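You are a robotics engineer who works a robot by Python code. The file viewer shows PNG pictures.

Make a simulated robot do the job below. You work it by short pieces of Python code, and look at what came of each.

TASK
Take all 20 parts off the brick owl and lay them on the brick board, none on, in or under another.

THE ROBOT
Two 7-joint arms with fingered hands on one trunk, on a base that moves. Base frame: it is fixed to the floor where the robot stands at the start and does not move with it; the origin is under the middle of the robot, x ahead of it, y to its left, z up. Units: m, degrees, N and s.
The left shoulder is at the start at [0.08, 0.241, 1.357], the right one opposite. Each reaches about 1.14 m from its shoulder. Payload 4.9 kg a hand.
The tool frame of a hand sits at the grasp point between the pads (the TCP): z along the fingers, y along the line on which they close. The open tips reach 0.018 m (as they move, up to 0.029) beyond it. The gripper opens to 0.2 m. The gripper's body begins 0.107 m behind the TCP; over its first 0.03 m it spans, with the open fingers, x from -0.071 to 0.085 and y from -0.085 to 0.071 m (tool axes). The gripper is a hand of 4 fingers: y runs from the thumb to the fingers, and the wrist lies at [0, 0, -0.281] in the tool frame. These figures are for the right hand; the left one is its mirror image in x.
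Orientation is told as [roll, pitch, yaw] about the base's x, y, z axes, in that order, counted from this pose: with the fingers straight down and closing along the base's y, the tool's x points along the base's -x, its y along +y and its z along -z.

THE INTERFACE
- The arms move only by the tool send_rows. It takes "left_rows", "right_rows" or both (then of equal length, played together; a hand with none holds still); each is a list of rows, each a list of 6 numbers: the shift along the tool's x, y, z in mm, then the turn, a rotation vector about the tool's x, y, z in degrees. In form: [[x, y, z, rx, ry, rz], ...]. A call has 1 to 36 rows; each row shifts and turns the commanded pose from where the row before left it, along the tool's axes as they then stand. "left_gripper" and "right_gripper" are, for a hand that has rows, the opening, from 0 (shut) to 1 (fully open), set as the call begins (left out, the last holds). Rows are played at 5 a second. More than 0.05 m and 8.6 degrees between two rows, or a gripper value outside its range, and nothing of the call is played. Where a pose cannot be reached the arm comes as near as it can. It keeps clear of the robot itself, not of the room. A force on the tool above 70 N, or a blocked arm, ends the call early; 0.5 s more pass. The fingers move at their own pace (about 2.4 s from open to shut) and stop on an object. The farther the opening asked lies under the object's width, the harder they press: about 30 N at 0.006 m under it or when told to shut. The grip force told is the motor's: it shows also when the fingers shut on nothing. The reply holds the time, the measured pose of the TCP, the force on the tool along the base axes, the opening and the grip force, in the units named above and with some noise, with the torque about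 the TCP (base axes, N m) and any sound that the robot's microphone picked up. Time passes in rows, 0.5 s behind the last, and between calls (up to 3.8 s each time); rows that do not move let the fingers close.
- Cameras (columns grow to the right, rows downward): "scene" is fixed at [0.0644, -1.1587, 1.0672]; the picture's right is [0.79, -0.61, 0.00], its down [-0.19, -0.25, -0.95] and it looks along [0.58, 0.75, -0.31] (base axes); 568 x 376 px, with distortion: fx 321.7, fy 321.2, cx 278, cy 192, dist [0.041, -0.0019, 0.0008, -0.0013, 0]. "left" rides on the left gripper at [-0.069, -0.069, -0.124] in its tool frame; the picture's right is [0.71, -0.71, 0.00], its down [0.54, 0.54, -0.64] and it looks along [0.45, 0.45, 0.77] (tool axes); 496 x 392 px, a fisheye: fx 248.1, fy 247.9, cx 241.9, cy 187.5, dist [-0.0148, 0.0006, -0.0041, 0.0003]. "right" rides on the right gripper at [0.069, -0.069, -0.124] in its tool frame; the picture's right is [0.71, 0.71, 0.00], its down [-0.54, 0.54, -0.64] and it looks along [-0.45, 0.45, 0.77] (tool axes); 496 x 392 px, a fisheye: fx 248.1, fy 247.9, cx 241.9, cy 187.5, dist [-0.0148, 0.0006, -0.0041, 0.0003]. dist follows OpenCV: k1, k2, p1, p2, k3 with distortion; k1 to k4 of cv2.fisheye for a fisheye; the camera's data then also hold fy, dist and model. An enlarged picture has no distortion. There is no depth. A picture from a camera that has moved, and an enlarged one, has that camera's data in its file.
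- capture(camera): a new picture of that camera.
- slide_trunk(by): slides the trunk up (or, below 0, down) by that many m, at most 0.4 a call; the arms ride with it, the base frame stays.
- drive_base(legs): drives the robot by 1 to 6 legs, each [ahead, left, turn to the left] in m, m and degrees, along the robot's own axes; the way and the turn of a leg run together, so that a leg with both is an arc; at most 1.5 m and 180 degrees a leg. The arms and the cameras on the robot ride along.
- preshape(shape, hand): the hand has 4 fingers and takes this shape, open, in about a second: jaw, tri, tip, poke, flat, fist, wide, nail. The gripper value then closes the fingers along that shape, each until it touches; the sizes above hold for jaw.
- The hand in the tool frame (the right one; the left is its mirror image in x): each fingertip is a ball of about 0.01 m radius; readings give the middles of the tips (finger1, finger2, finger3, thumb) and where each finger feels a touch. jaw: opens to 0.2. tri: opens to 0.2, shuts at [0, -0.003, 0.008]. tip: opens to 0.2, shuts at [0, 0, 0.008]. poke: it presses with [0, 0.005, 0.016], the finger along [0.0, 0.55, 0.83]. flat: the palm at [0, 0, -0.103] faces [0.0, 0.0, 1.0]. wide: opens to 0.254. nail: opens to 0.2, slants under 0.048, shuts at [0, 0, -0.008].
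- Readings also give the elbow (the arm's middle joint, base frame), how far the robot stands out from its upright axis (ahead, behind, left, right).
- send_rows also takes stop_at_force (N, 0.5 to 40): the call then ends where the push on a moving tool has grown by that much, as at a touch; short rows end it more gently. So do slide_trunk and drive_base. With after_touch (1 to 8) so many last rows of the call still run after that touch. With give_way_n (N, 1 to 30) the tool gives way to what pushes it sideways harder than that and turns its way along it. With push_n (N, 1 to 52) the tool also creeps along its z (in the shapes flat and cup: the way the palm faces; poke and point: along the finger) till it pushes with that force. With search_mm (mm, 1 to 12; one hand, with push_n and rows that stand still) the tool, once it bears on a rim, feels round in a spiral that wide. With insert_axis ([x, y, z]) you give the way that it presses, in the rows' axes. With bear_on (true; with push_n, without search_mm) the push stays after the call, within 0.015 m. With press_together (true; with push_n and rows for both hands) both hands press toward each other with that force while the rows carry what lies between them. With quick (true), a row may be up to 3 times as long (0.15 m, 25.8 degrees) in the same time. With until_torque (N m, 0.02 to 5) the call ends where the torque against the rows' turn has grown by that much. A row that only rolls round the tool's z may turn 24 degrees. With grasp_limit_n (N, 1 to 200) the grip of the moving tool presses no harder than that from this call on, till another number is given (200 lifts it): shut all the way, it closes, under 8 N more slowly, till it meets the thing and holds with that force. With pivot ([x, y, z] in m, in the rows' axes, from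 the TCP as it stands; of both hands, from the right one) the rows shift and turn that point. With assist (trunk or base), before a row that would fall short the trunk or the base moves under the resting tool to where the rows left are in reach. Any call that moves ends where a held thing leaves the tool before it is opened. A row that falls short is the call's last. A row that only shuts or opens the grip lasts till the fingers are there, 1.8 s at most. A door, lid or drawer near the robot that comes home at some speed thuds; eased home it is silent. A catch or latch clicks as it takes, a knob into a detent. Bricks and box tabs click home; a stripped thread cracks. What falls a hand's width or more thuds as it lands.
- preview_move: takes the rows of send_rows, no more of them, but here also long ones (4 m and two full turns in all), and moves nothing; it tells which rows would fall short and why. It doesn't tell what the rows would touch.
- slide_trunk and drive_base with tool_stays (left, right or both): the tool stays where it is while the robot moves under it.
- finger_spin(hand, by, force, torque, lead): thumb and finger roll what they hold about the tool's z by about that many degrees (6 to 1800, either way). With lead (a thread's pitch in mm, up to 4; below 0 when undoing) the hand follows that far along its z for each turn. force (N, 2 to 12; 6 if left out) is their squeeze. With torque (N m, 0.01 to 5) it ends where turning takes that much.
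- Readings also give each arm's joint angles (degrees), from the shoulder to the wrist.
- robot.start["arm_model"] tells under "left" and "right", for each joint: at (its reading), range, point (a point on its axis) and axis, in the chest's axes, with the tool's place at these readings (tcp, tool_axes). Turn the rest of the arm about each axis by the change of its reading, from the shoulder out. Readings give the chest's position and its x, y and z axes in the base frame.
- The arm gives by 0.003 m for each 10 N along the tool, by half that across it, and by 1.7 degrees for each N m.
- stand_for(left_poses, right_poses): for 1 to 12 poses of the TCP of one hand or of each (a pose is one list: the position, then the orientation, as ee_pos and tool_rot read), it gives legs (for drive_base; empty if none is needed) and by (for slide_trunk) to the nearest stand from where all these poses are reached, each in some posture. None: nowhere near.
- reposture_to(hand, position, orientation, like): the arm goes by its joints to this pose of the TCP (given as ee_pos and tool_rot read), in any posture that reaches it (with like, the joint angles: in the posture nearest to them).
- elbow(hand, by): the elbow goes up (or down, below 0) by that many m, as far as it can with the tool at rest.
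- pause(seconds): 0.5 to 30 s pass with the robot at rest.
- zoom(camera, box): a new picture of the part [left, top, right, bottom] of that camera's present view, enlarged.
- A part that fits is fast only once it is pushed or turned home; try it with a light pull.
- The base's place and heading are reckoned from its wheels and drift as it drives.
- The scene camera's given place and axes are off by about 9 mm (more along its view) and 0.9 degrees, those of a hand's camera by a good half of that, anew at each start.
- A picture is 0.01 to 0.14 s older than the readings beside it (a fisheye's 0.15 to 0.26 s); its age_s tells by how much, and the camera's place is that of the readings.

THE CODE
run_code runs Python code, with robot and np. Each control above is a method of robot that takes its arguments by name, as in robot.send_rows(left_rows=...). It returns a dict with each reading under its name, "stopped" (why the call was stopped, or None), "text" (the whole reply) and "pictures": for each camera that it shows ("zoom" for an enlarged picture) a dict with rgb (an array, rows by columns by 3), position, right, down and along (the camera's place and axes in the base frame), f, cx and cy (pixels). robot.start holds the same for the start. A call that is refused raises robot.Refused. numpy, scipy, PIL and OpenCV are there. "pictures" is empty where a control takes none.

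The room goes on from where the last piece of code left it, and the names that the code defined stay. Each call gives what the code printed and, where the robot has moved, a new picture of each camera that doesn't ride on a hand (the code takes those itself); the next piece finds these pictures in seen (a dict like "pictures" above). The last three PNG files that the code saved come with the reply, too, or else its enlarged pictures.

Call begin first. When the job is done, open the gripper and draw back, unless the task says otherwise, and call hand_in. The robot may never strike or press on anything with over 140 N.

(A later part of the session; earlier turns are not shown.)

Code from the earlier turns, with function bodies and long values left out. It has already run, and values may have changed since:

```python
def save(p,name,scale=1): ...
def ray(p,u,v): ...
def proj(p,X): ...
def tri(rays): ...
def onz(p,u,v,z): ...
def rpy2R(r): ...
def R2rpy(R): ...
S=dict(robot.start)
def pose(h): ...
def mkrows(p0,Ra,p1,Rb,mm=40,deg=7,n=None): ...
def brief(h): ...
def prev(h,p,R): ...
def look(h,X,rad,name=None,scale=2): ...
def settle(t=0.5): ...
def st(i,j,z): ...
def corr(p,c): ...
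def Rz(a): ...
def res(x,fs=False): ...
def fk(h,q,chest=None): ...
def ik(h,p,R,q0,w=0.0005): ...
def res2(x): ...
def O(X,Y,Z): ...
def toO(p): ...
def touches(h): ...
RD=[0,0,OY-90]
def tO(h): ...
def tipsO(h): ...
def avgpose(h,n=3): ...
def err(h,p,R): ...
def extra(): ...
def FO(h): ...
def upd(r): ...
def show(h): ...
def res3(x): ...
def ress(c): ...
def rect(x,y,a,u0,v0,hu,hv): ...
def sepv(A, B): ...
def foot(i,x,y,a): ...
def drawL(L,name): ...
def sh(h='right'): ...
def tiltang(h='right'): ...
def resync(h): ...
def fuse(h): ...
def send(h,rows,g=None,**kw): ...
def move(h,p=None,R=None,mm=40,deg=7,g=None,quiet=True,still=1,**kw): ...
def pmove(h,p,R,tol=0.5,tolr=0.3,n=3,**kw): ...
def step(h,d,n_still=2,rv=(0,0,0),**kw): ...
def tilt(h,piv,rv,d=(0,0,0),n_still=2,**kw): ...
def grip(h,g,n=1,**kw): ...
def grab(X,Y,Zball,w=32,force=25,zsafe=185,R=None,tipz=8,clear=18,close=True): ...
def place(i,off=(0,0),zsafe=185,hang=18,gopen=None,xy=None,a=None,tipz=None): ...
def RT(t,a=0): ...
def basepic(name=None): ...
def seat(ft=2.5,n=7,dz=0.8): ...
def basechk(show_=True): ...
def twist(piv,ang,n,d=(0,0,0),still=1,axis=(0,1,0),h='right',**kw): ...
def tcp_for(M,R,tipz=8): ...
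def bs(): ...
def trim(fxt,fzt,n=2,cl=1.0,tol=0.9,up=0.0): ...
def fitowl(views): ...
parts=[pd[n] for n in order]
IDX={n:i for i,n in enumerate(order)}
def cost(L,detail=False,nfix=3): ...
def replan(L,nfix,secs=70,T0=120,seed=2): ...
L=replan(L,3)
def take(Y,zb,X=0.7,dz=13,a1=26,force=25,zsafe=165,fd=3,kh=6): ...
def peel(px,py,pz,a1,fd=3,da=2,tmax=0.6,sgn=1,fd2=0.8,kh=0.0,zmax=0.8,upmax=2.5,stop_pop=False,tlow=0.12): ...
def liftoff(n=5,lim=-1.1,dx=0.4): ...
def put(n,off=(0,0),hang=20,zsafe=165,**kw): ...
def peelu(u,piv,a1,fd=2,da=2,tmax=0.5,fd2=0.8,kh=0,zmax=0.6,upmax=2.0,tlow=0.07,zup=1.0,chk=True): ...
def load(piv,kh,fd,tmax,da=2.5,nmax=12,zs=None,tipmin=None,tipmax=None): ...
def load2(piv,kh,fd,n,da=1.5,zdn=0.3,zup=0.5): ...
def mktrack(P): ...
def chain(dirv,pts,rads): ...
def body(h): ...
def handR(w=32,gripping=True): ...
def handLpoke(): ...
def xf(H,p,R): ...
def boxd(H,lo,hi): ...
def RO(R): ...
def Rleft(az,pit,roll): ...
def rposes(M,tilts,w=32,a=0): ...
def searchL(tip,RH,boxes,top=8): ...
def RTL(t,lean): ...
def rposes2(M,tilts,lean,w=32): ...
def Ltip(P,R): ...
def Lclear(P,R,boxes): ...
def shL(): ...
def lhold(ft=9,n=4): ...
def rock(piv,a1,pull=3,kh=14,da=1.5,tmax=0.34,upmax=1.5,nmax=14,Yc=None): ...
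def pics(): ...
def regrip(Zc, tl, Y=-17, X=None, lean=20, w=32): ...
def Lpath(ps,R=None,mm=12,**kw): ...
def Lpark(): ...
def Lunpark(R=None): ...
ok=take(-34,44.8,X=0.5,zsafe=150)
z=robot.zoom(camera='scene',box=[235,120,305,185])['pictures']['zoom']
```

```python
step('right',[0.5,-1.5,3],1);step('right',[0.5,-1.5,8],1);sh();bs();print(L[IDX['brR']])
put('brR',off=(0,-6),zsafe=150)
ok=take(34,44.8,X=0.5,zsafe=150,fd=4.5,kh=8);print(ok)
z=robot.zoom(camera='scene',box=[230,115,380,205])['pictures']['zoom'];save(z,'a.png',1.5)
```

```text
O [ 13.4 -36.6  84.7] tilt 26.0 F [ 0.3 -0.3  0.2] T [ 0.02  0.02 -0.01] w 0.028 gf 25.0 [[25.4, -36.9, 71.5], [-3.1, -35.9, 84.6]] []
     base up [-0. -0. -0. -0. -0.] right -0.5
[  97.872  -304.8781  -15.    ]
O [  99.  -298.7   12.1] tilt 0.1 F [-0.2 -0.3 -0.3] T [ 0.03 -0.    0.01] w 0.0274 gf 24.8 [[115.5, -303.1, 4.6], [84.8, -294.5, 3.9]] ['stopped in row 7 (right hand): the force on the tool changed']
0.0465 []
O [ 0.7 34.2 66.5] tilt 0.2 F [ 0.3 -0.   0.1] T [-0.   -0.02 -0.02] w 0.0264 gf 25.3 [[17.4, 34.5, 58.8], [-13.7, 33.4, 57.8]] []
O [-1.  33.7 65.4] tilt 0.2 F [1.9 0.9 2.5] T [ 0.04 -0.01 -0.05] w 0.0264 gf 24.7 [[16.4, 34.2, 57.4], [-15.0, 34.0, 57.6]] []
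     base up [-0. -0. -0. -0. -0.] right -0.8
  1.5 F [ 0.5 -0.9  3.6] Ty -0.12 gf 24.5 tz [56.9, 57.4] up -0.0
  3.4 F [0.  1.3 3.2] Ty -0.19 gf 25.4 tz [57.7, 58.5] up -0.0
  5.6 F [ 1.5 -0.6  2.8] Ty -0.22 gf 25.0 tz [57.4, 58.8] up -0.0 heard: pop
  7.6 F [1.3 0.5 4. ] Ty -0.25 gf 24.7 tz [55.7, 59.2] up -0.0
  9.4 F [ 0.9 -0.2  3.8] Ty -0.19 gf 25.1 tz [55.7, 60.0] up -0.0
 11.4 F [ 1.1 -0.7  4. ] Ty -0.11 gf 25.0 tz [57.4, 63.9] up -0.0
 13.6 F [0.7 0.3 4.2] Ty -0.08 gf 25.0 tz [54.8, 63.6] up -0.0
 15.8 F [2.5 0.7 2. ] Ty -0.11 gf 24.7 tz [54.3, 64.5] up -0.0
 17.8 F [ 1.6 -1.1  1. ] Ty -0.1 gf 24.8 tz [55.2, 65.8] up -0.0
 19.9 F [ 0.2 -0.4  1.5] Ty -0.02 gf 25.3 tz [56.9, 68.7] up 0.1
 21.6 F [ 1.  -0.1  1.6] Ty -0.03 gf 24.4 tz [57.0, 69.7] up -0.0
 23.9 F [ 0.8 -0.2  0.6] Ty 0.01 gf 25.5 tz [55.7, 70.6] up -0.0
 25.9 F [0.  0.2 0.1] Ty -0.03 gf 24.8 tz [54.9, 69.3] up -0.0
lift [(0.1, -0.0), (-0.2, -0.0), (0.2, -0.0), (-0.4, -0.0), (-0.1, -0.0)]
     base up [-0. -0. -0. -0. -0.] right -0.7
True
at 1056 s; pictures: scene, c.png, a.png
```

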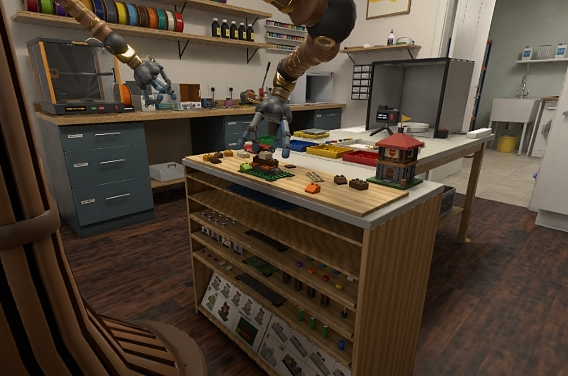

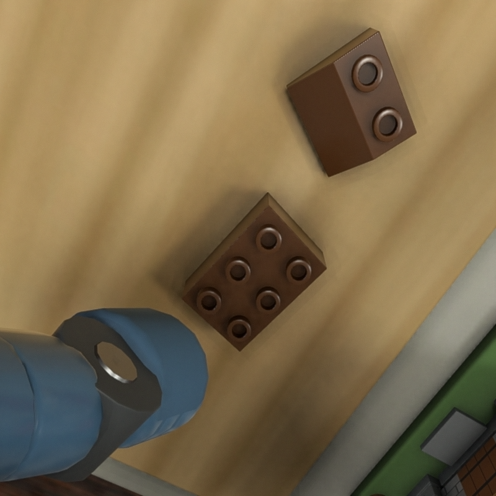

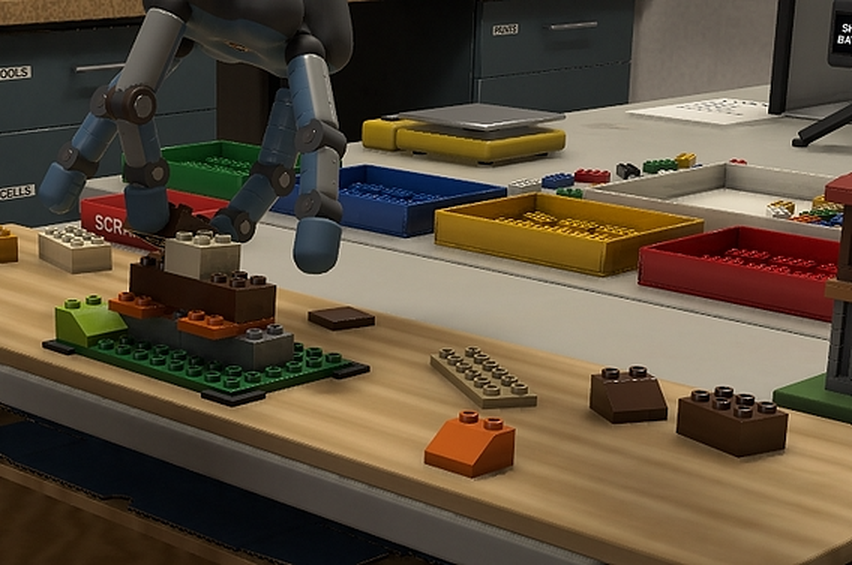

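```python
step('right',[0.5,1.5,3],1);step('right',[0.5,1.5,8],1);sh();bs();print(L[IDX['brL']])
put('brL',off=(0,6),zsafe=140)
ok=take(0,44.8,X=0.3,zsafe=140,fd=4.5,kh=8);print(ok)
z=robot.zoom(camera='scene',box=[235,125,315,190])['pictures']['zoom'];save(z,'a.png',1.5)
```

```text
O [14.4 38.  86.5] tilt 25.9 F [-0.2  0.1 -0.4] T [-0.02 -0.01 -0.02] w 0.0271 gf 24.8 [[27.3, 37.5, 71.3], [-1.7, 38.5, 86.1]] []
     base up [-0. -0. -0. -0. -0.] right -0.7
[131.2087 -57.3865   0.    ]
O [131.4 -63.9  14.1] tilt 0.1 F [0.  0.1 0.1] T [-0.03 -0.06 -0.01] w 0.0269 gf 25.1 [[148.0, -64.1, 5.9], [115.3, -64.2, 5.5]] ['stopped in row 7 (right hand): the force on the tool changed']
0.0484 []
O [-0.4 -0.2 66.3] tilt 0.1 F [ 0.2 -0.2  0.1] T [ 0.03  0.04 -0.04] w 0.0277 gf 24.8 [[17.5, -0.2, 59.3], [-14.5, 0.1, 57.9]] []
O [ 0.1  0.3 64.9] tilt -0.0 F [-1.2 -0.3  2.2] T [-0.01 -0.02 -0.02] w 0.0278 gf 24.6 [[18.1, 0.3, 57.6], [-13.8, -0.5, 56.4]] []
     base up [-0.  -0.1 -0.  -0.  -0. ] right -0.5
  1.8 F [-0.4 -0.2  2.3] Ty -0.09 gf 25.1 tz [58.2, 57.9] up -0.0
  3.7 F [ 2.  -1.1  3. ] Ty -0.19 gf 24.9 tz [56.7, 58.4] up -0.0
  5.5 F [ 1.9 -0.4  2.7] Ty -0.19 gf 24.8 tz [55.3, 57.3] up -0.0 heard: pop
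  7.3 F [ 1.7 -0.9  3.6] Ty -0.21 gf 25.2 tz [54.6, 57.2] up -0.0
  9.6 F [1.1 0.4 3.6] Ty -0.23 gf 25.2 tz [54.1, 57.7] up -0.0
 11.5 F [1.4 0.1 4.1] Ty -0.23 gf 24.6 tz [54.3, 59.0] up -0.0
 13.8 F [ 1.8 -0.1  4.6] Ty -0.1 gf 25.0 tz [56.2, 63.1] up -0.0
 15.7 F [0.4 0.  3.9] Ty -0.1 gf 24.7 tz [54.3, 64.6] up -0.0
 17.6 F [1.4 0.8 3.5] Ty -0.1 gf 24.8 tz [55.2, 65.1] up -0.0
 19.7 F [2.8 0.1 1.6] Ty -0.12 gf 24.5 tz [55.4, 66.2] up -0.0
 21.7 F [1.9 0.6 2. ] Ty -0.08 gf 24.6 tz [55.7, 68.6] up -0.0
 23.9 F [ 0.3 -0.2  0.9] Ty -0.01 gf 25.4 tz [56.1, 69.8] up -0.0
 25.8 F [0.5 0.3 0.6] Ty -0.02 gf 25.2 tz [55.6, 69.2] up -0.0
lift [(0.3, -0.0), (0.3, -0.0), (-0.3, -0.0), (0.2, -0.0), (-0.2, -0.0)]
     base up [-0. -0. -0. -0. -0.] right -0.7
True
at 1096 s; pictures: scene, c.png, a.png
```

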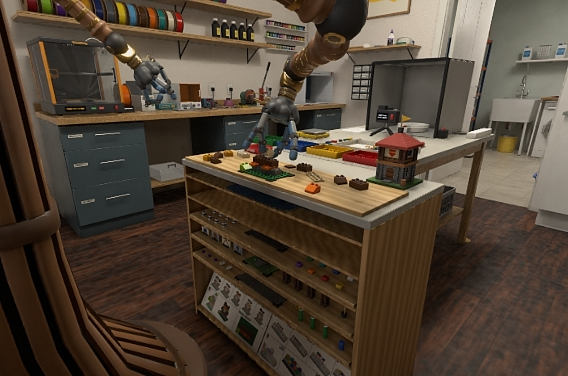

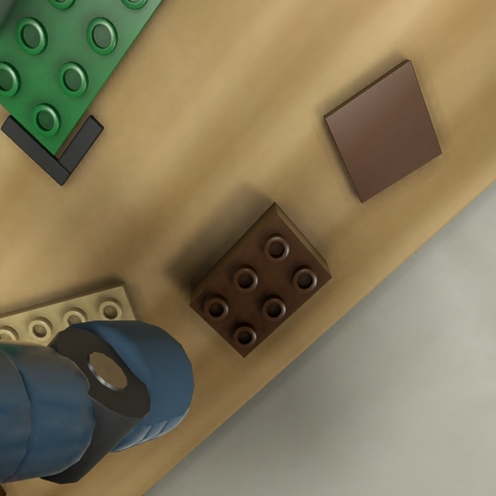

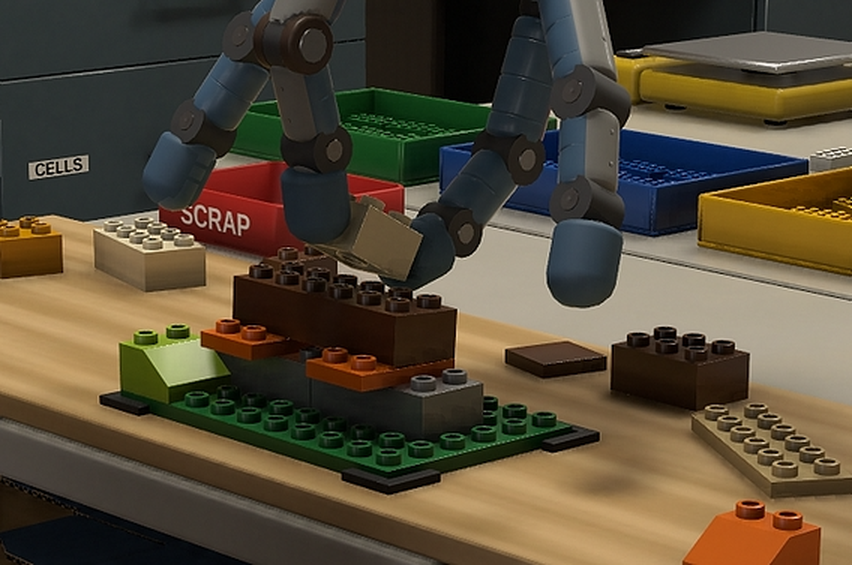

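```python
step('right',[0.5,0,3],1);step('right',[0.5,0,8],1);sh();bs();print(L[IDX['tan2']])
put('tan2',zsafe=130)
move('right',O(0,0,130),RD,still=2)
look('right',O(0,0,25),0.1,'b.png',1.5)
z=robot.zoom(camera='scene',box=[238,135,298,185])['pictures']['zoom'];save(z,'a.png',1.5)
```

```text
O [12.  -1.  87.2] tilt 25.8 F [ 1.   0.2 -0.3] T [ 0.    0.01 -0.01] w 0.0275 gf 24.8 [[24.7, -1.4, 72.2], [-3.1, -1.4, 86.7]] []
     base up [-0. -0. -0. -0. -0.] right -0.7
[99.34   60.7265 60.    ]
O [99.4 60.8 13.7] tilt 0.0 F [-0.1  1.5  0.8] T [ 0.01 -0.    0.04] w 0.0279 gf 25.4 [[107.7, 75.9, 6.8], [91.4, 46.8, 5.6]] ['stopped in row 7 (right hand): the force on the tool changed']
0.0457 []
at 1112 s; pictures: scene, c.png, b.png, a.png
```

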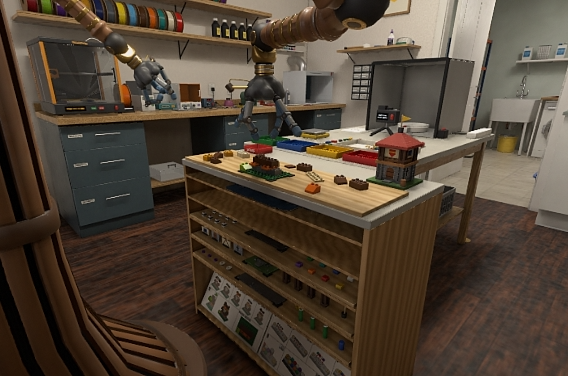

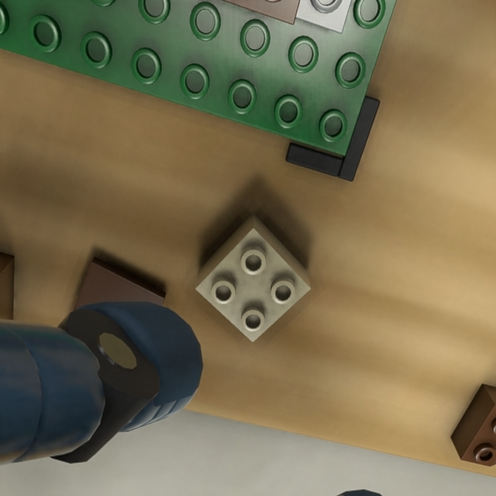

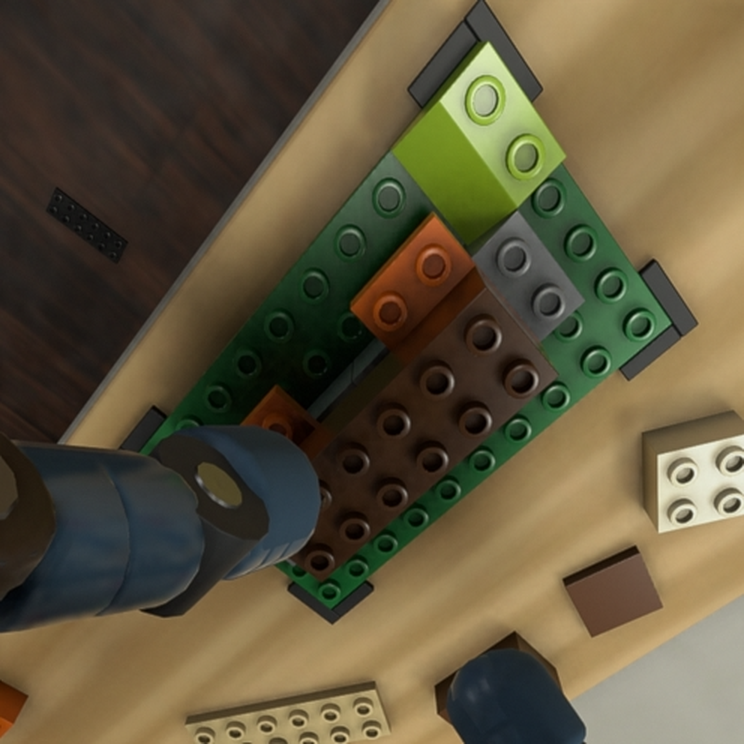

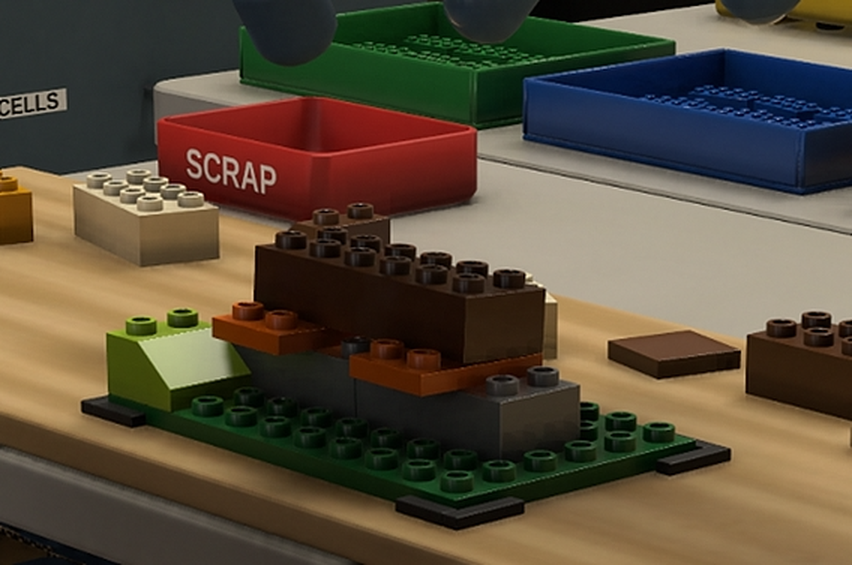

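```python
grab(0,0,36,force=30,zsafe=130);seat(1.5);bs()
def peel2(px,py,pz,a1,fd=3,kh=18,fxmax=7,da=1.5,stop_pop=True,tmax=0.62,upmax=2.0,tlow=0.12,fd2=0.8,sgn=1):
    while sgn*tiltang()<a1-0.7:
        f,t=FO('right');ft=fd if (abs(t[1])>tlow or sgn*tiltang()<10) else fd2
        fx=float(np.clip(-t[1]*kh,-fxmax,fxmax))
        r=tilt('right',(px,py,pz),(0,sgn*da,0),d=(float(np.clip(0.25*(f[0]-fx),-.7,.7)),float(np.clip(0.2*f[1],-.4,.4)),float(np.clip((f[2]-ft)*0.3,-0.8,0.8))),n_still=3)
        o,_=basechk(False);f,t=FO('right');tt=[x for x in (tO('right') or []) if x]
        print('%5.1f'%tiltang(),'F',f,'T',t,'gf',S['right_grasp_force'],'tz',[x[2] for x in tt],'up',o[:,1].round(1),*extra())
        if r['stopped'] or abs(t[1])>tmax or S['right_grip_width']<0.02 or o[:,1].max()>upmax or S['right_grasp_force']<10: print('ABORT');return False
        if stop_pop and extra(): return False
    return True
peel2(16,0,25.8,14)
def pics2(P=(0,10,28)):
    z=robot.zoom(camera='scene',box=[244,146,292,180])['pictures']['zoom'];save(z,'a.png',1.5)
    look('right',O(*P),0.06,'b.png',1.5)
pics2()
```

```text
O [-1.3  0.8 43.3] tilt -0.1 F [-0.2  0.  -0.1] T [-0.02 -0.02  0.01] w 0.0284 gf 30.2 [[14.6, 0.2, 36.4], [-16.7, 0.8, 36.0]] []
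O [-0.1 -0.1 43. ] tilt -0.0 F [-0.2 -0.4  2. ] T [-0.    0.06  0.02] w 0.0284 gf 30.3 [[15.9, 0.6, 35.7], [-15.6, 0.2, 35.7]] []
     base up [-0.  -0.1 -0.1 -0.1 -0.1] right -0.2
  1.4 F [ 0.4 -0.1  0.3] T [-0.03 -0.08  0.03] gf 29.8 tz [36.2, 35.9] up [-0.  -0.1 -0.1 -0.1 -0.1]
  2.5 F [0.5 0.5 2. ] T [-0.04 -0.15 -0.02] gf 29.7 tz [34.8, 37.5] up [-0.  -0.1 -0.1 -0.1 -0.1]
  4.4 F [ 1.  -0.2  2.5] T [-0.02 -0.18 -0.01] gf 29.4 tz [34.8, 37.5] up [-0.1 -0.3 -0.1 -0.1 -0.1]
  5.4 F [ 2.8 -1.9  1. ] T [ 0.01 -0.27 -0.02] gf 30.5 tz [36.1, 38.3] up [ 0.1 -0.   0.1 -0.  -0.1]
  7.1 F [ 3.8 -1.   2. ] T [-0.01 -0.31 -0.01] gf 30.0 tz [34.3, 38.1] up [ 0.6  0.5  0.6  0.1 -0. ]
  8.3 F [ 3.8 -0.6  2.2] T [ 0.   -0.34 -0.04] gf 29.9 tz [33.4, 38.1] up [ 0.6  0.5  0.6  0.1 -0. ]
  9.9 F [ 4.8 -0.3  0.5] T [-0.05 -0.37 -0.06] gf 30.2 tz [31.8, 37.5] up [ 0.6  0.5  0.6  0.1 -0. ]
 11.3 F [6.5 0.5 2.2] T [-0.01 -0.41 -0.04] gf 29.9 tz [31.8, 38.6] up [ 0.6  0.5  0.6  0.1 -0. ]
 12.6 F [ 5.6 -0.2  3.1] T [-0.02 -0.42  0.  ] gf 30.1 tz [33.6, 40.2] up [ 0.6  0.5  0.6  0.1 -0. ]
 14.7 F [ 4.4 -0.7  5.4] T [ 0.   -0.16  0.01] gf 30.4 tz [32.5, 40.5] up [-0.1 -0.1 -0.1 -0.1 -0.1]
at 1133 s; pictures: scene, a.png, b.png
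```

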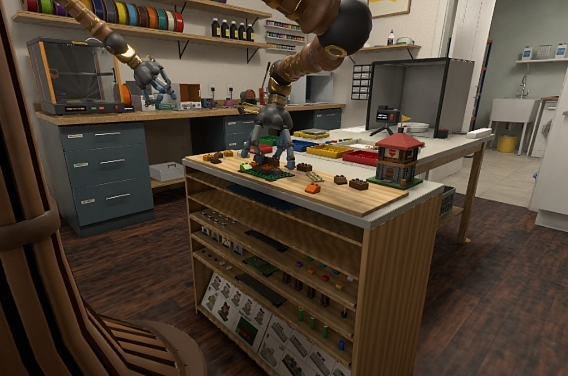

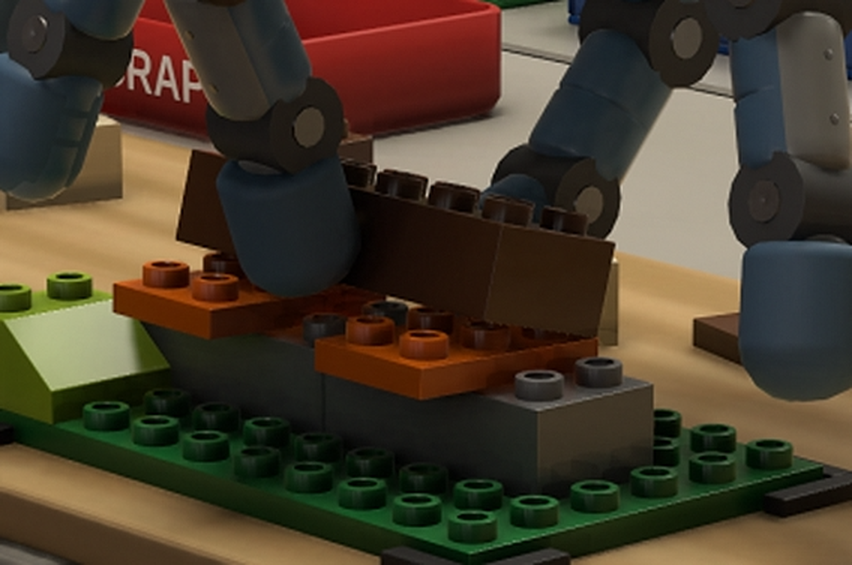

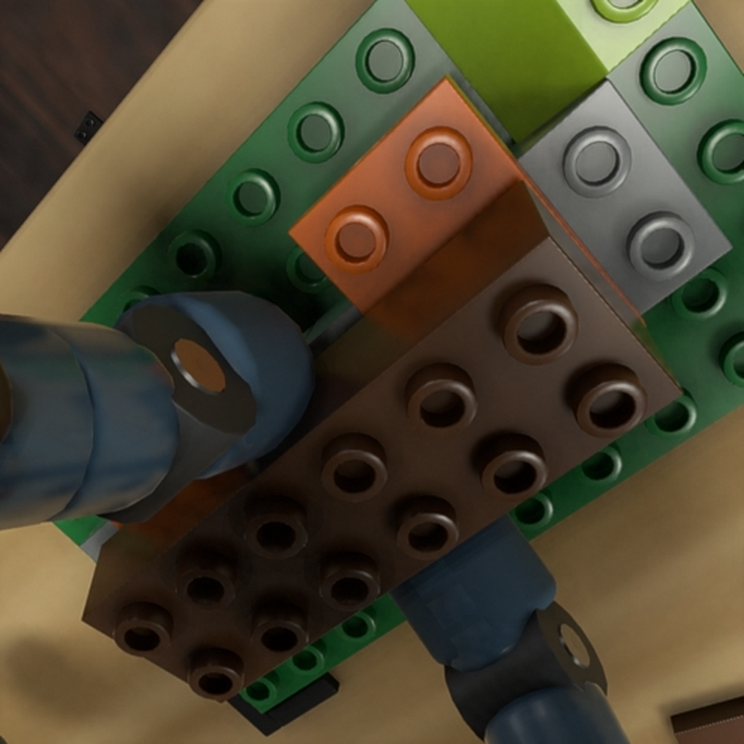

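```python
ok=peel2(16,0,25.8,27,kh=10,da=2,stop_pop=False,tlow=0.14)
ok=ok and liftoff();bs();print(ok,L[IDX['br6']]);pics2()
```

```text
16.5 F [5.  0.3 4.1] T [ 0.03 -0.19 -0.04] gf 29.7 tz [33.4, 44.4] up [-0.1 -0.1 -0.1 -0.1 -0.1]
 18.6 F [3.8 1.2 2.9] T [-0.02 -0.28 -0.07] gf 30.0 tz [34.1, 44.3] up [-0.1 -0.1 -0.1 -0.1 -0.1]
 20.6 F [ 2.9 -0.2  3.6] T [ 0.   -0.08 -0.01] gf 30.5 tz [33.3, 44.5] up [-0.1 -0.1 -0.1 -0.1 -0.1]
 22.7 F [ 3.  -0.6  1.4] T [-0.01 -0.06 -0.02] gf 30.1 tz [34.1, 46.6] up [-0.1 -0.1 -0.1 -0.1 -0.1]
 24.8 F [1.1 0.5 3.6] T [ 0.03 -0.06 -0.01] gf 30.2 tz [33.1, 46.0] up [-0.1 -0.1 -0.1 -0.1 -0.1]
 27.2 F [0.6 0.8 0.3] T [ 0.03  0.01 -0.03] gf 30.1 tz [34.0, 48.3] up [-0.1 -0.1 -0.1 -0.1 -0.1]
lift [(-0.0, -0.1), (-0.4, -0.1), (-0.6, -0.1), (-0.4, -0.1), (0.1, -0.1)]
     base up [-0.1 -0.1 -0.1 -0.1 -0.3] right -0.1
True [  -0.036  -327.9457   75.    ]
at 1143 s; pictures: scene, a.png, b.png
```

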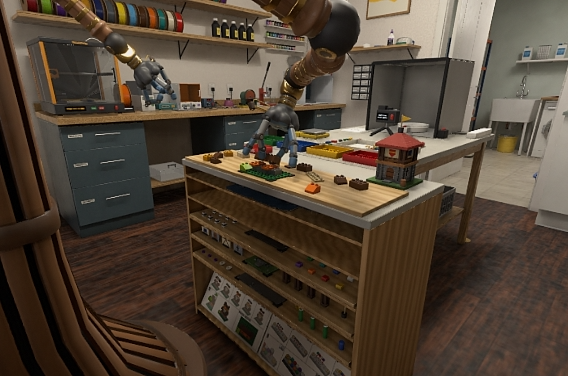

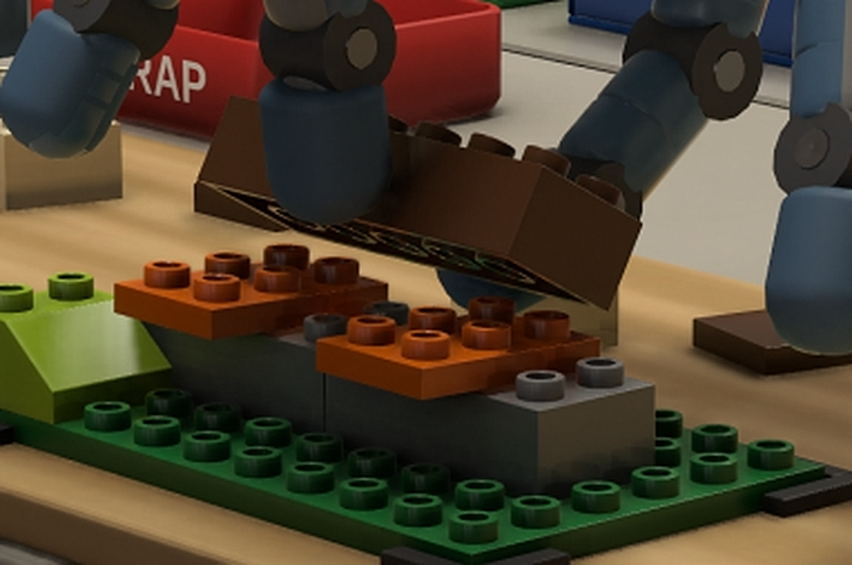

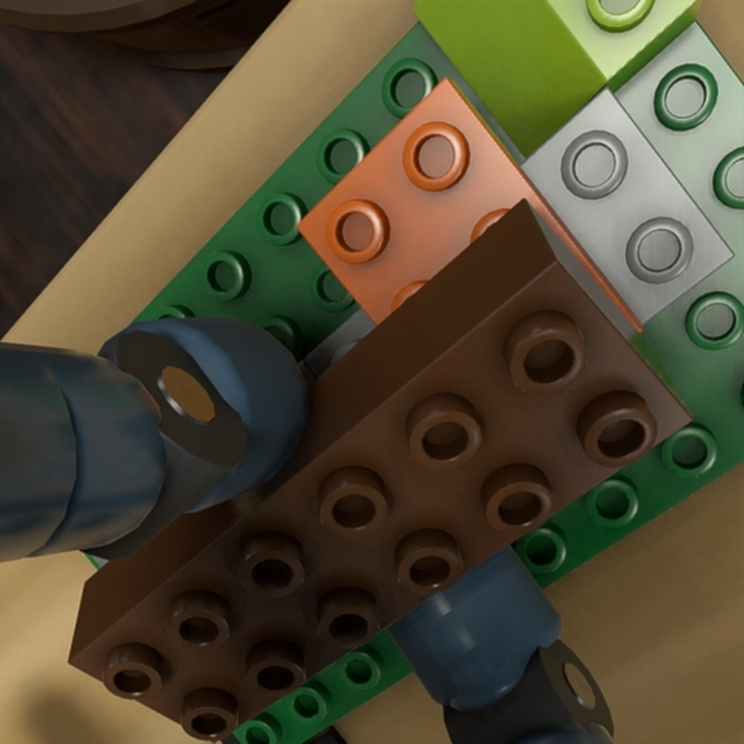

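```python
step('right',[0.5,0,3],1);step('right',[0.5,0,8],1);sh();bs()
put('br6',hang=18,zsafe=120)
z=robot.zoom(camera='scene',box=[230,130,400,225])['pictures']['zoom'];save(z,'a.png',2)
print(L[IDX['footR']],L[IDX['footL']],parts[IDX['footR']],parts[IDX['greyR']],parts[IDX['lime']],parts[IDX['black']])
```

```text
O [10.6  0.1 64. ] tilt 27.0 F [-0.7  0.3  0.4] T [-0.01 -0.01 -0.02] w 0.0284 gf 30.4 [[22.1, -0.2, 49.9], [-6.0, -0.2, 64.7]] []
     base up [-0.1 -0.1 -0.1 -0.3 -0.3] right -0.1
O [   2.6 -328.4   12.2] tilt -0.0 F [-0.2 -0.2  0.2] T [ 0.01 -0.02  0.  ] w 0.0281 gf 30.3 [[6.6, -312.9, 5.7], [-1.8, -343.8, 5.7]] ['stopped in row 6 (right hand): the force on the tool changed']
0.0465 []
[  88.4122 -377.3218   15.    ] [ -23.0948 -378.8702  -15.    ] ('footR', 48, 40) ('greyR', 32, 64) ('lime', 32, 32) ('black', 32, 96)
at 1156 s; pictures: scene, c.png, a.png
```

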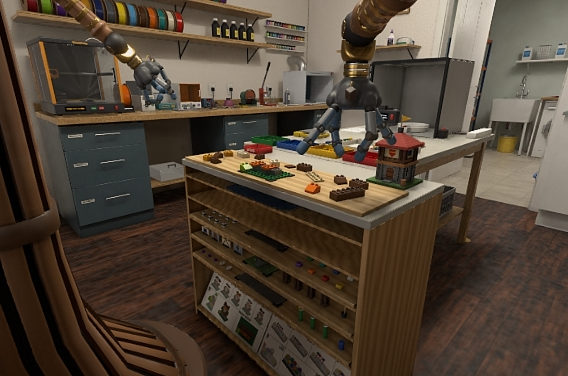

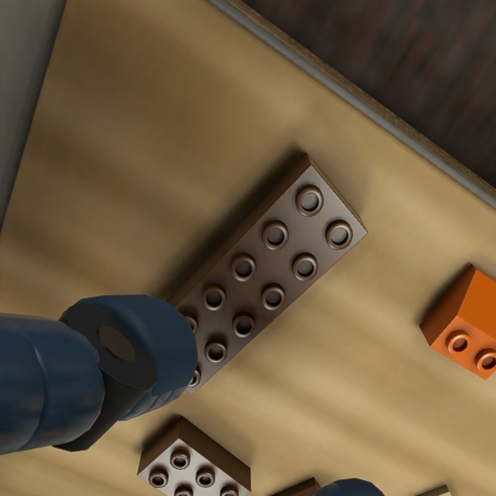

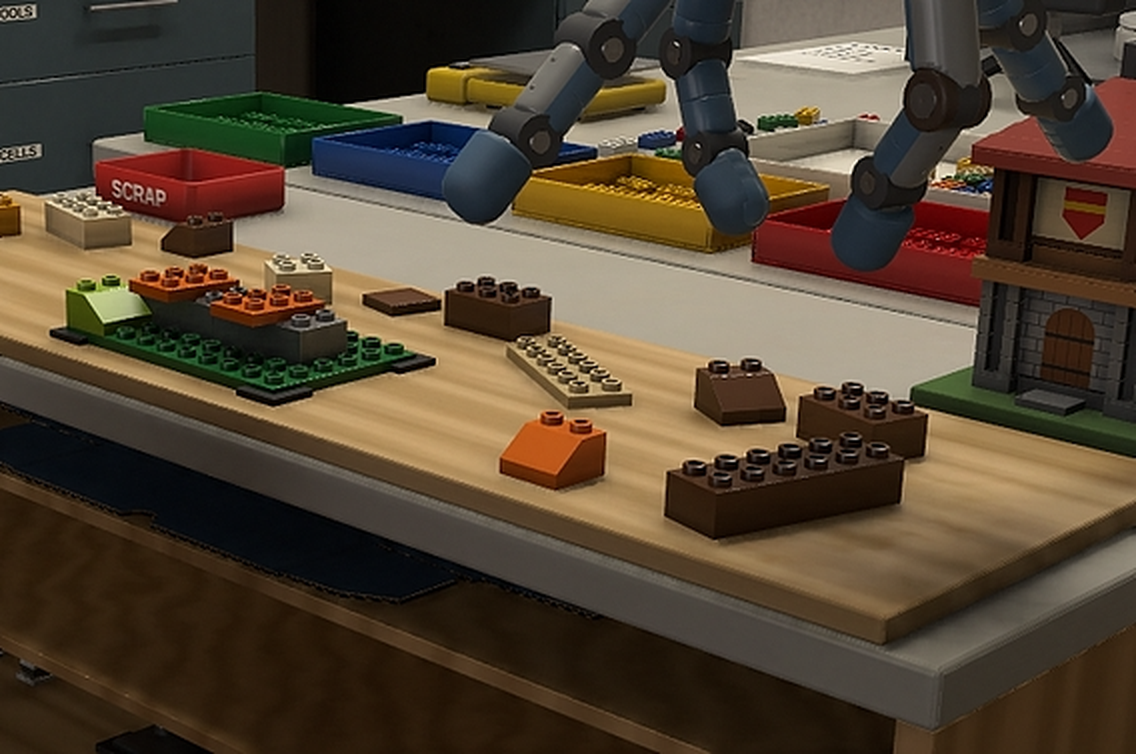

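```python
move('right',O(0,-328,150),None,mm=20);move('right',O(-8,-200,150),RD,still=1)
grab(-8.3,-31.5,22.3,w=48,force=20,zsafe=110,R=RTL(-3,4),clear=14);seat(1.2,dz=0.5);bs()
pics2((0,-30,22))
```

```text
O [ -8.4 -31.   29.3] tilt -3.1 F [-0.1  0.2 -0.1] T [0.   0.02 0.01] w 0.0382 gf 20.2 [[6.9, -29.7, 26.3], [-24.5, -30.5, 23.9]] []
Traceback (most recent call last):
  File "code125", line 2, in <module>
    grab(-8.3,-31.5,22.3,w=48,force=20,zsafe=110,R=RTL(-3,4),clear=14);seat(1.2,dz=0.5);bs()
    ~~~~^^^^^^^^^^^^^^^^^^^^^^^^^^^^^^^^^^^^^^^^^^^^^^^^^^^^^^^^^^^^^^
  File "code41", line 57, in grab
    assert abs(S['right_grip_width']*1000-(w-4.5))<4,'width'
           ^^^^^^^^^^^^^^^^^^^^^^^^^^^^^^^^^^^^^^^^^
AssertionError: width
at 1168 s; pictures: scene
```

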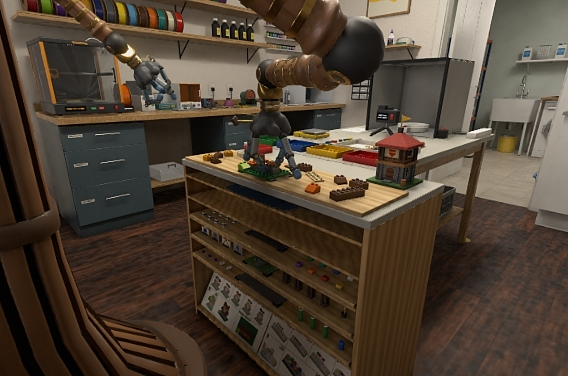

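```python
pics2((0,-30,22));bs();print(S['right_fingertips'],S['right_touch'],tipsO('right'))
```

```text
base up [-0.3  2.8  3.   5.1  6.4] right -3.5
[[0.1181, 0.0, 0.0048], [-0.0001, 0.022, 0.0039], [-0.1235, 0.0, 0.0026], [-0.0005, -0.0231, 0.0062]] [None, [0.001, 0.0152, 0.0039], None, [0.0002, -0.0163, 0.0046]] [[-8.9, 87.1, 33.0], [13.7, -30.8, 26.6], [-7.5, -154.0, 17.9], [-31.2, -31.1, 21.8]]
at 1168 s; pictures: a.png, b.png
```

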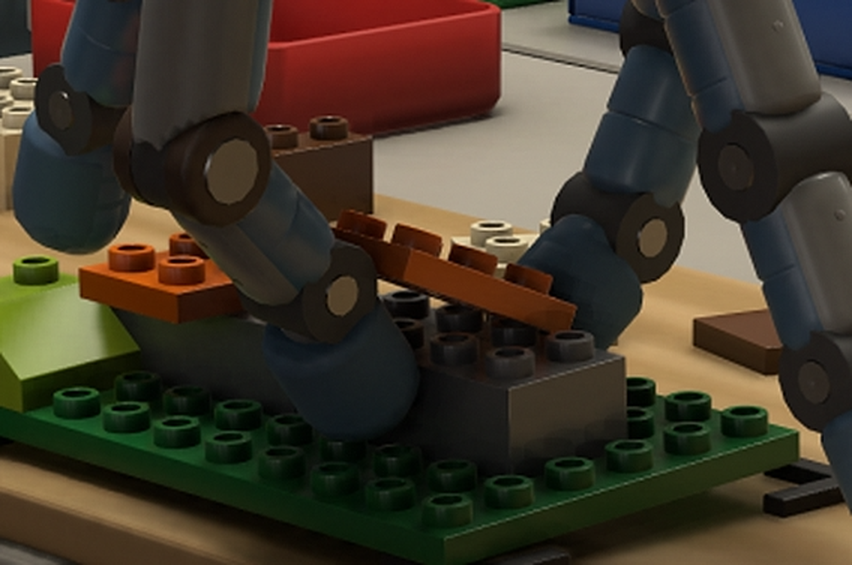

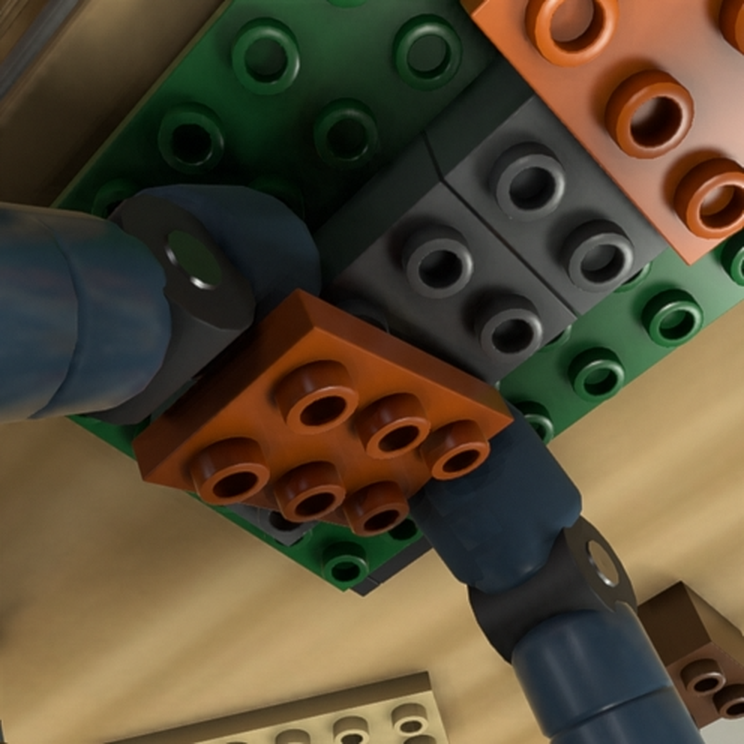

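```python
for i in range(4):
    r=step('right',[1.4,0,0.1],2,rv=(0,0.4,0));sh()
o,_=basechk(True)
pics2((0,-30,22))
z=robot.zoom(camera='scene',box=[234,146,300,186])['pictures']['zoom'];save(z,'a.png',2)
```

```text
O [ -6.9 -31.4  30. ] tilt -2.7 F [-0.1  0.2  0. ] T [0.03 0.03 0.01] w 0.0382 gf 20.5 [[8.7, -30.7, 26.7], [-22.6, -31.4, 24.0]] []
O [ -4.9 -30.5  30.3] tilt -1.9 F [ 0.2  0.3 -0.2] T [ 0.03  0.01 -0.01] w 0.0382 gf 19.9 [[11.0, -30.4, 26.8], [-21.1, -29.9, 24.4]] []
O [ -5.8 -32.2  29.5] tilt -1.9 F [ 0.2 -0.3 -0.3] T [ 0.02 -0.01  0.  ] w 0.0382 gf 20.1 [[10.4, -32.0, 26.2], [-22.2, -32.2, 24.1]] []
O [ -2.7 -31.9  30.7] tilt -1.1 F [-0.1 -0.2  0.2] T [-0.01 -0.03 -0.03] w 0.0382 gf 19.1 [[13.2, -31.5, 27.1], [-19.0, -31.3, 25.4]] []
base right mm [-2.1 -1.5 -1.2 -1.2 -1.2] up mm [4.2 5.  6.  6.4 6.6]
at 1171 s; pictures: scene, b.png, a.png
```

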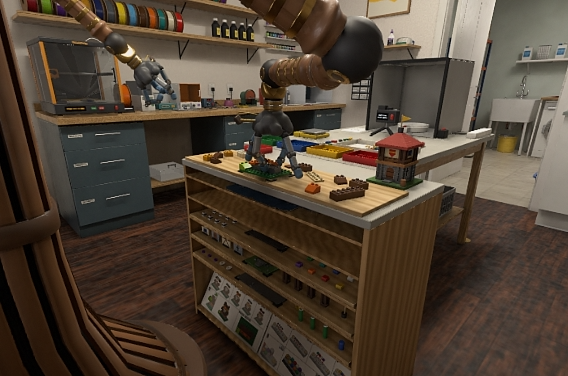

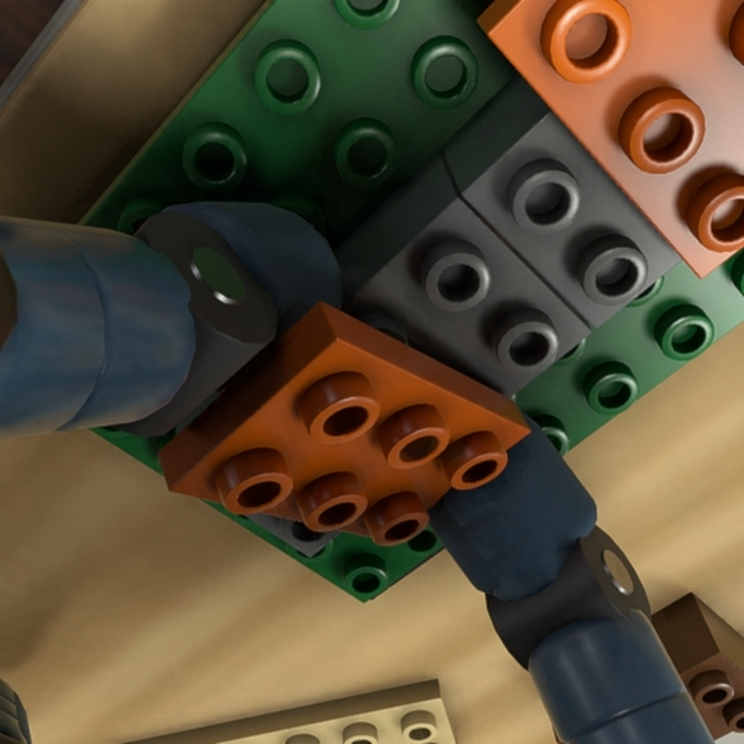

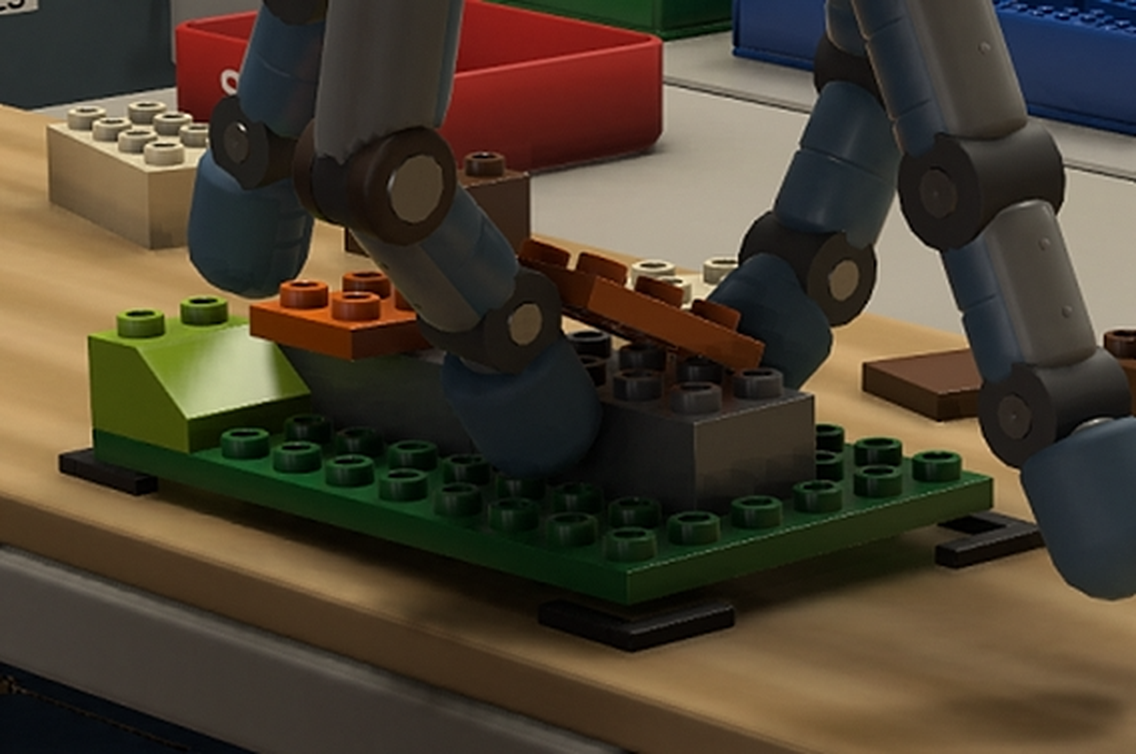

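```python
step('right',[1.8,0,0],2,rv=(0,0.4,0))
for i in range(10):
    step('right',[0,0,-1.0],2);f,t=FO('right');o,_=basechk(False);print(f,t,S['right_grasp_force'],'right',o[:,0].round(1),'up',o[:,1].round(1),extra())
    if f[2]>1.5: break
look('right',O(0,-30,22),0.06,'b.png',1.5)
z=robot.zoom(camera='scene',box=[234,146,300,186])['pictures']['zoom'];save(z,'a.png',2)
```

```text
[ 0.2 -0.1  0.4] [-0.01 -0.01 -0.05] 20.4 right [-0.8 -0.4  0.  -0.3 -0.3] up [4.6 5.4 6.2 6.4 6.6] []
[-0.  -0.1 -0.2] [0.04 0.02 0.  ] 19.9 right [-0.7 -0.1  0.3  0.  -0.3] up [4.  4.4 4.8 5.2 5.6] []
[0.5 0.5 0.2] [-0.04  0.01  0.02] 19.9 right [-0.7 -0.3  0.  -0.1 -0.3] up [3.5 3.5 3.5 3.7 3.8] []
[-0.3  0.5  0.8] [-0.    0.07  0.  ] 20.1 right [-0.4  0.   0.1  0.  -0.1] up [3.5 3.4 3.4 2.7 2.2] []
[0.6 0.  1.4] [ 0.01  0.07 -0.03] 20.3 right [-0.8 -0.7 -0.6 -0.5 -0.5] up [3.2 3.1 3.  1.5 0.5] []
[0.  0.6 2. ] [-0.01  0.05 -0.01] 20.0 right [-0.8 -0.5 -0.5 -0.5 -0.5] up [ 3.2  3.1  3.   1.1 -0.1] []
at 1176 s; pictures: scene, b.png, a.png
```

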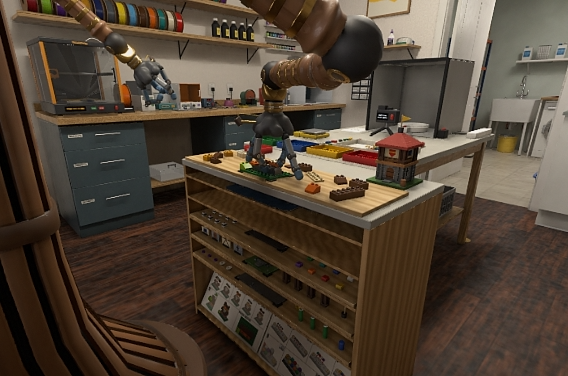

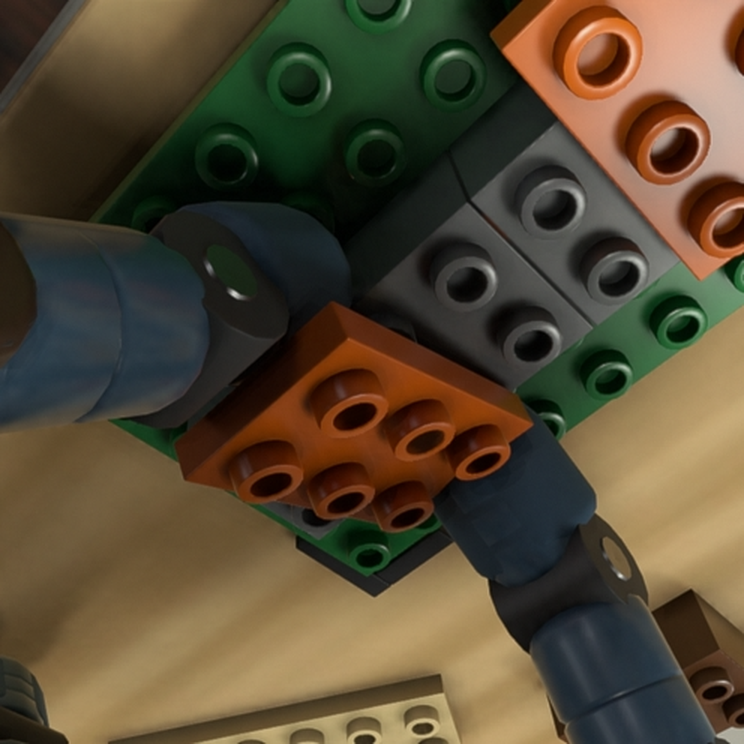

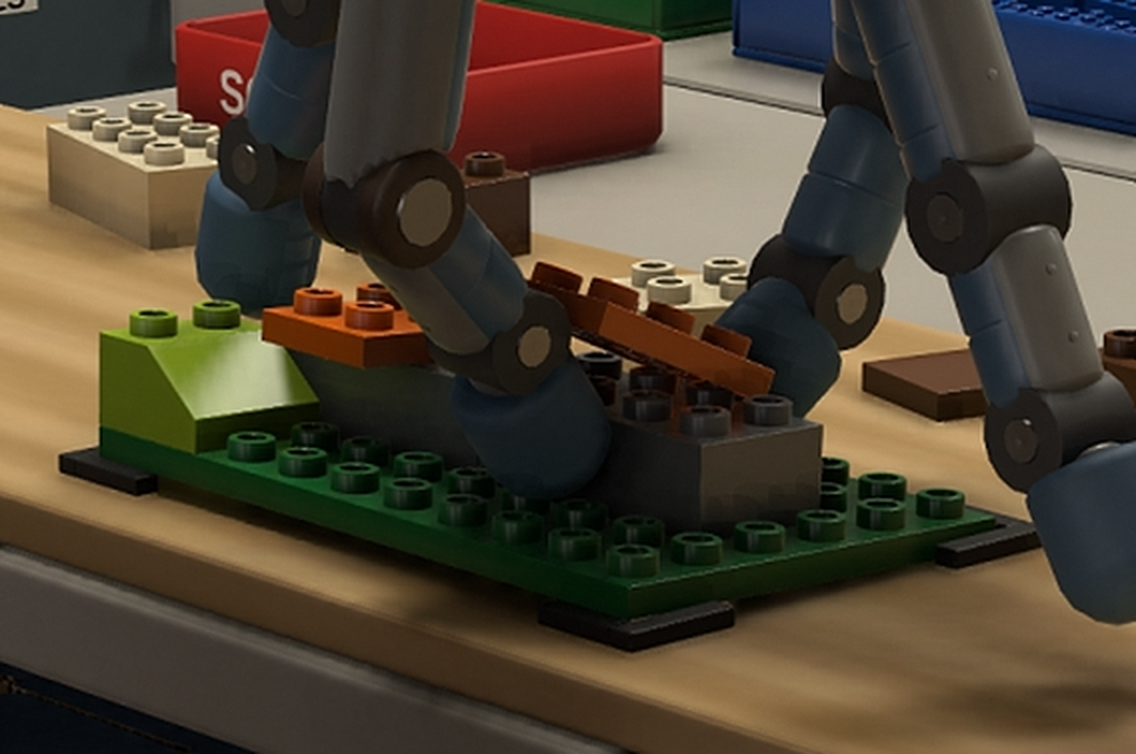

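```python
for i in range(7):
    f,t=FO('right')
    step('right',[0.6 if f[0]>-1.5 else 0,0,float(np.clip(0.3*(f[2]-1.5),-0.6,0.4))],2);f,t=FO('right');o,_=basechk(False);print(f,t,S['right_grasp_force'],'right',o[:,0].round(1),'up',o[:,1].round(1),extra())
    if o[:,1].max()<0.6: break
look('right',O(0,-30,22),0.06,'b.png',1.5)
z=robot.zoom(camera='scene',box=[234,146,300,186])['pictures']['zoom'];save(z,'a.png',2)
```

```text
[-0.7  0.4  2.2] [-0.01  0.1   0.  ] 19.7 right [-0.8 -0.5 -0.5 -0.5 -0.5] up [ 3.2  3.1  3.   1.1 -0.1] []
[-0.1  0.8  0.4] [0.01 0.02 0.01] 20.1 right [0.6 0.7 0.6 0.7 0.5] up [1.  0.9 1.  0.5 0.3] []
[-0.   0.8  0.3] [-0.02  0.    0.  ] 20.4 right [0.7 0.8 0.9 0.8 0.7] up [ 0.8  0.8  0.8  0.3 -0.1] []
[-2.2  0.4  0.1] [ 0.01 -0.    0.  ] 19.8 right [1.4 1.5 1.4 1.5 1.4] up [ 0.6  0.5  0.5  0.3 -0. ] []
at 1179 s; pictures: scene, b.png, a.png
```

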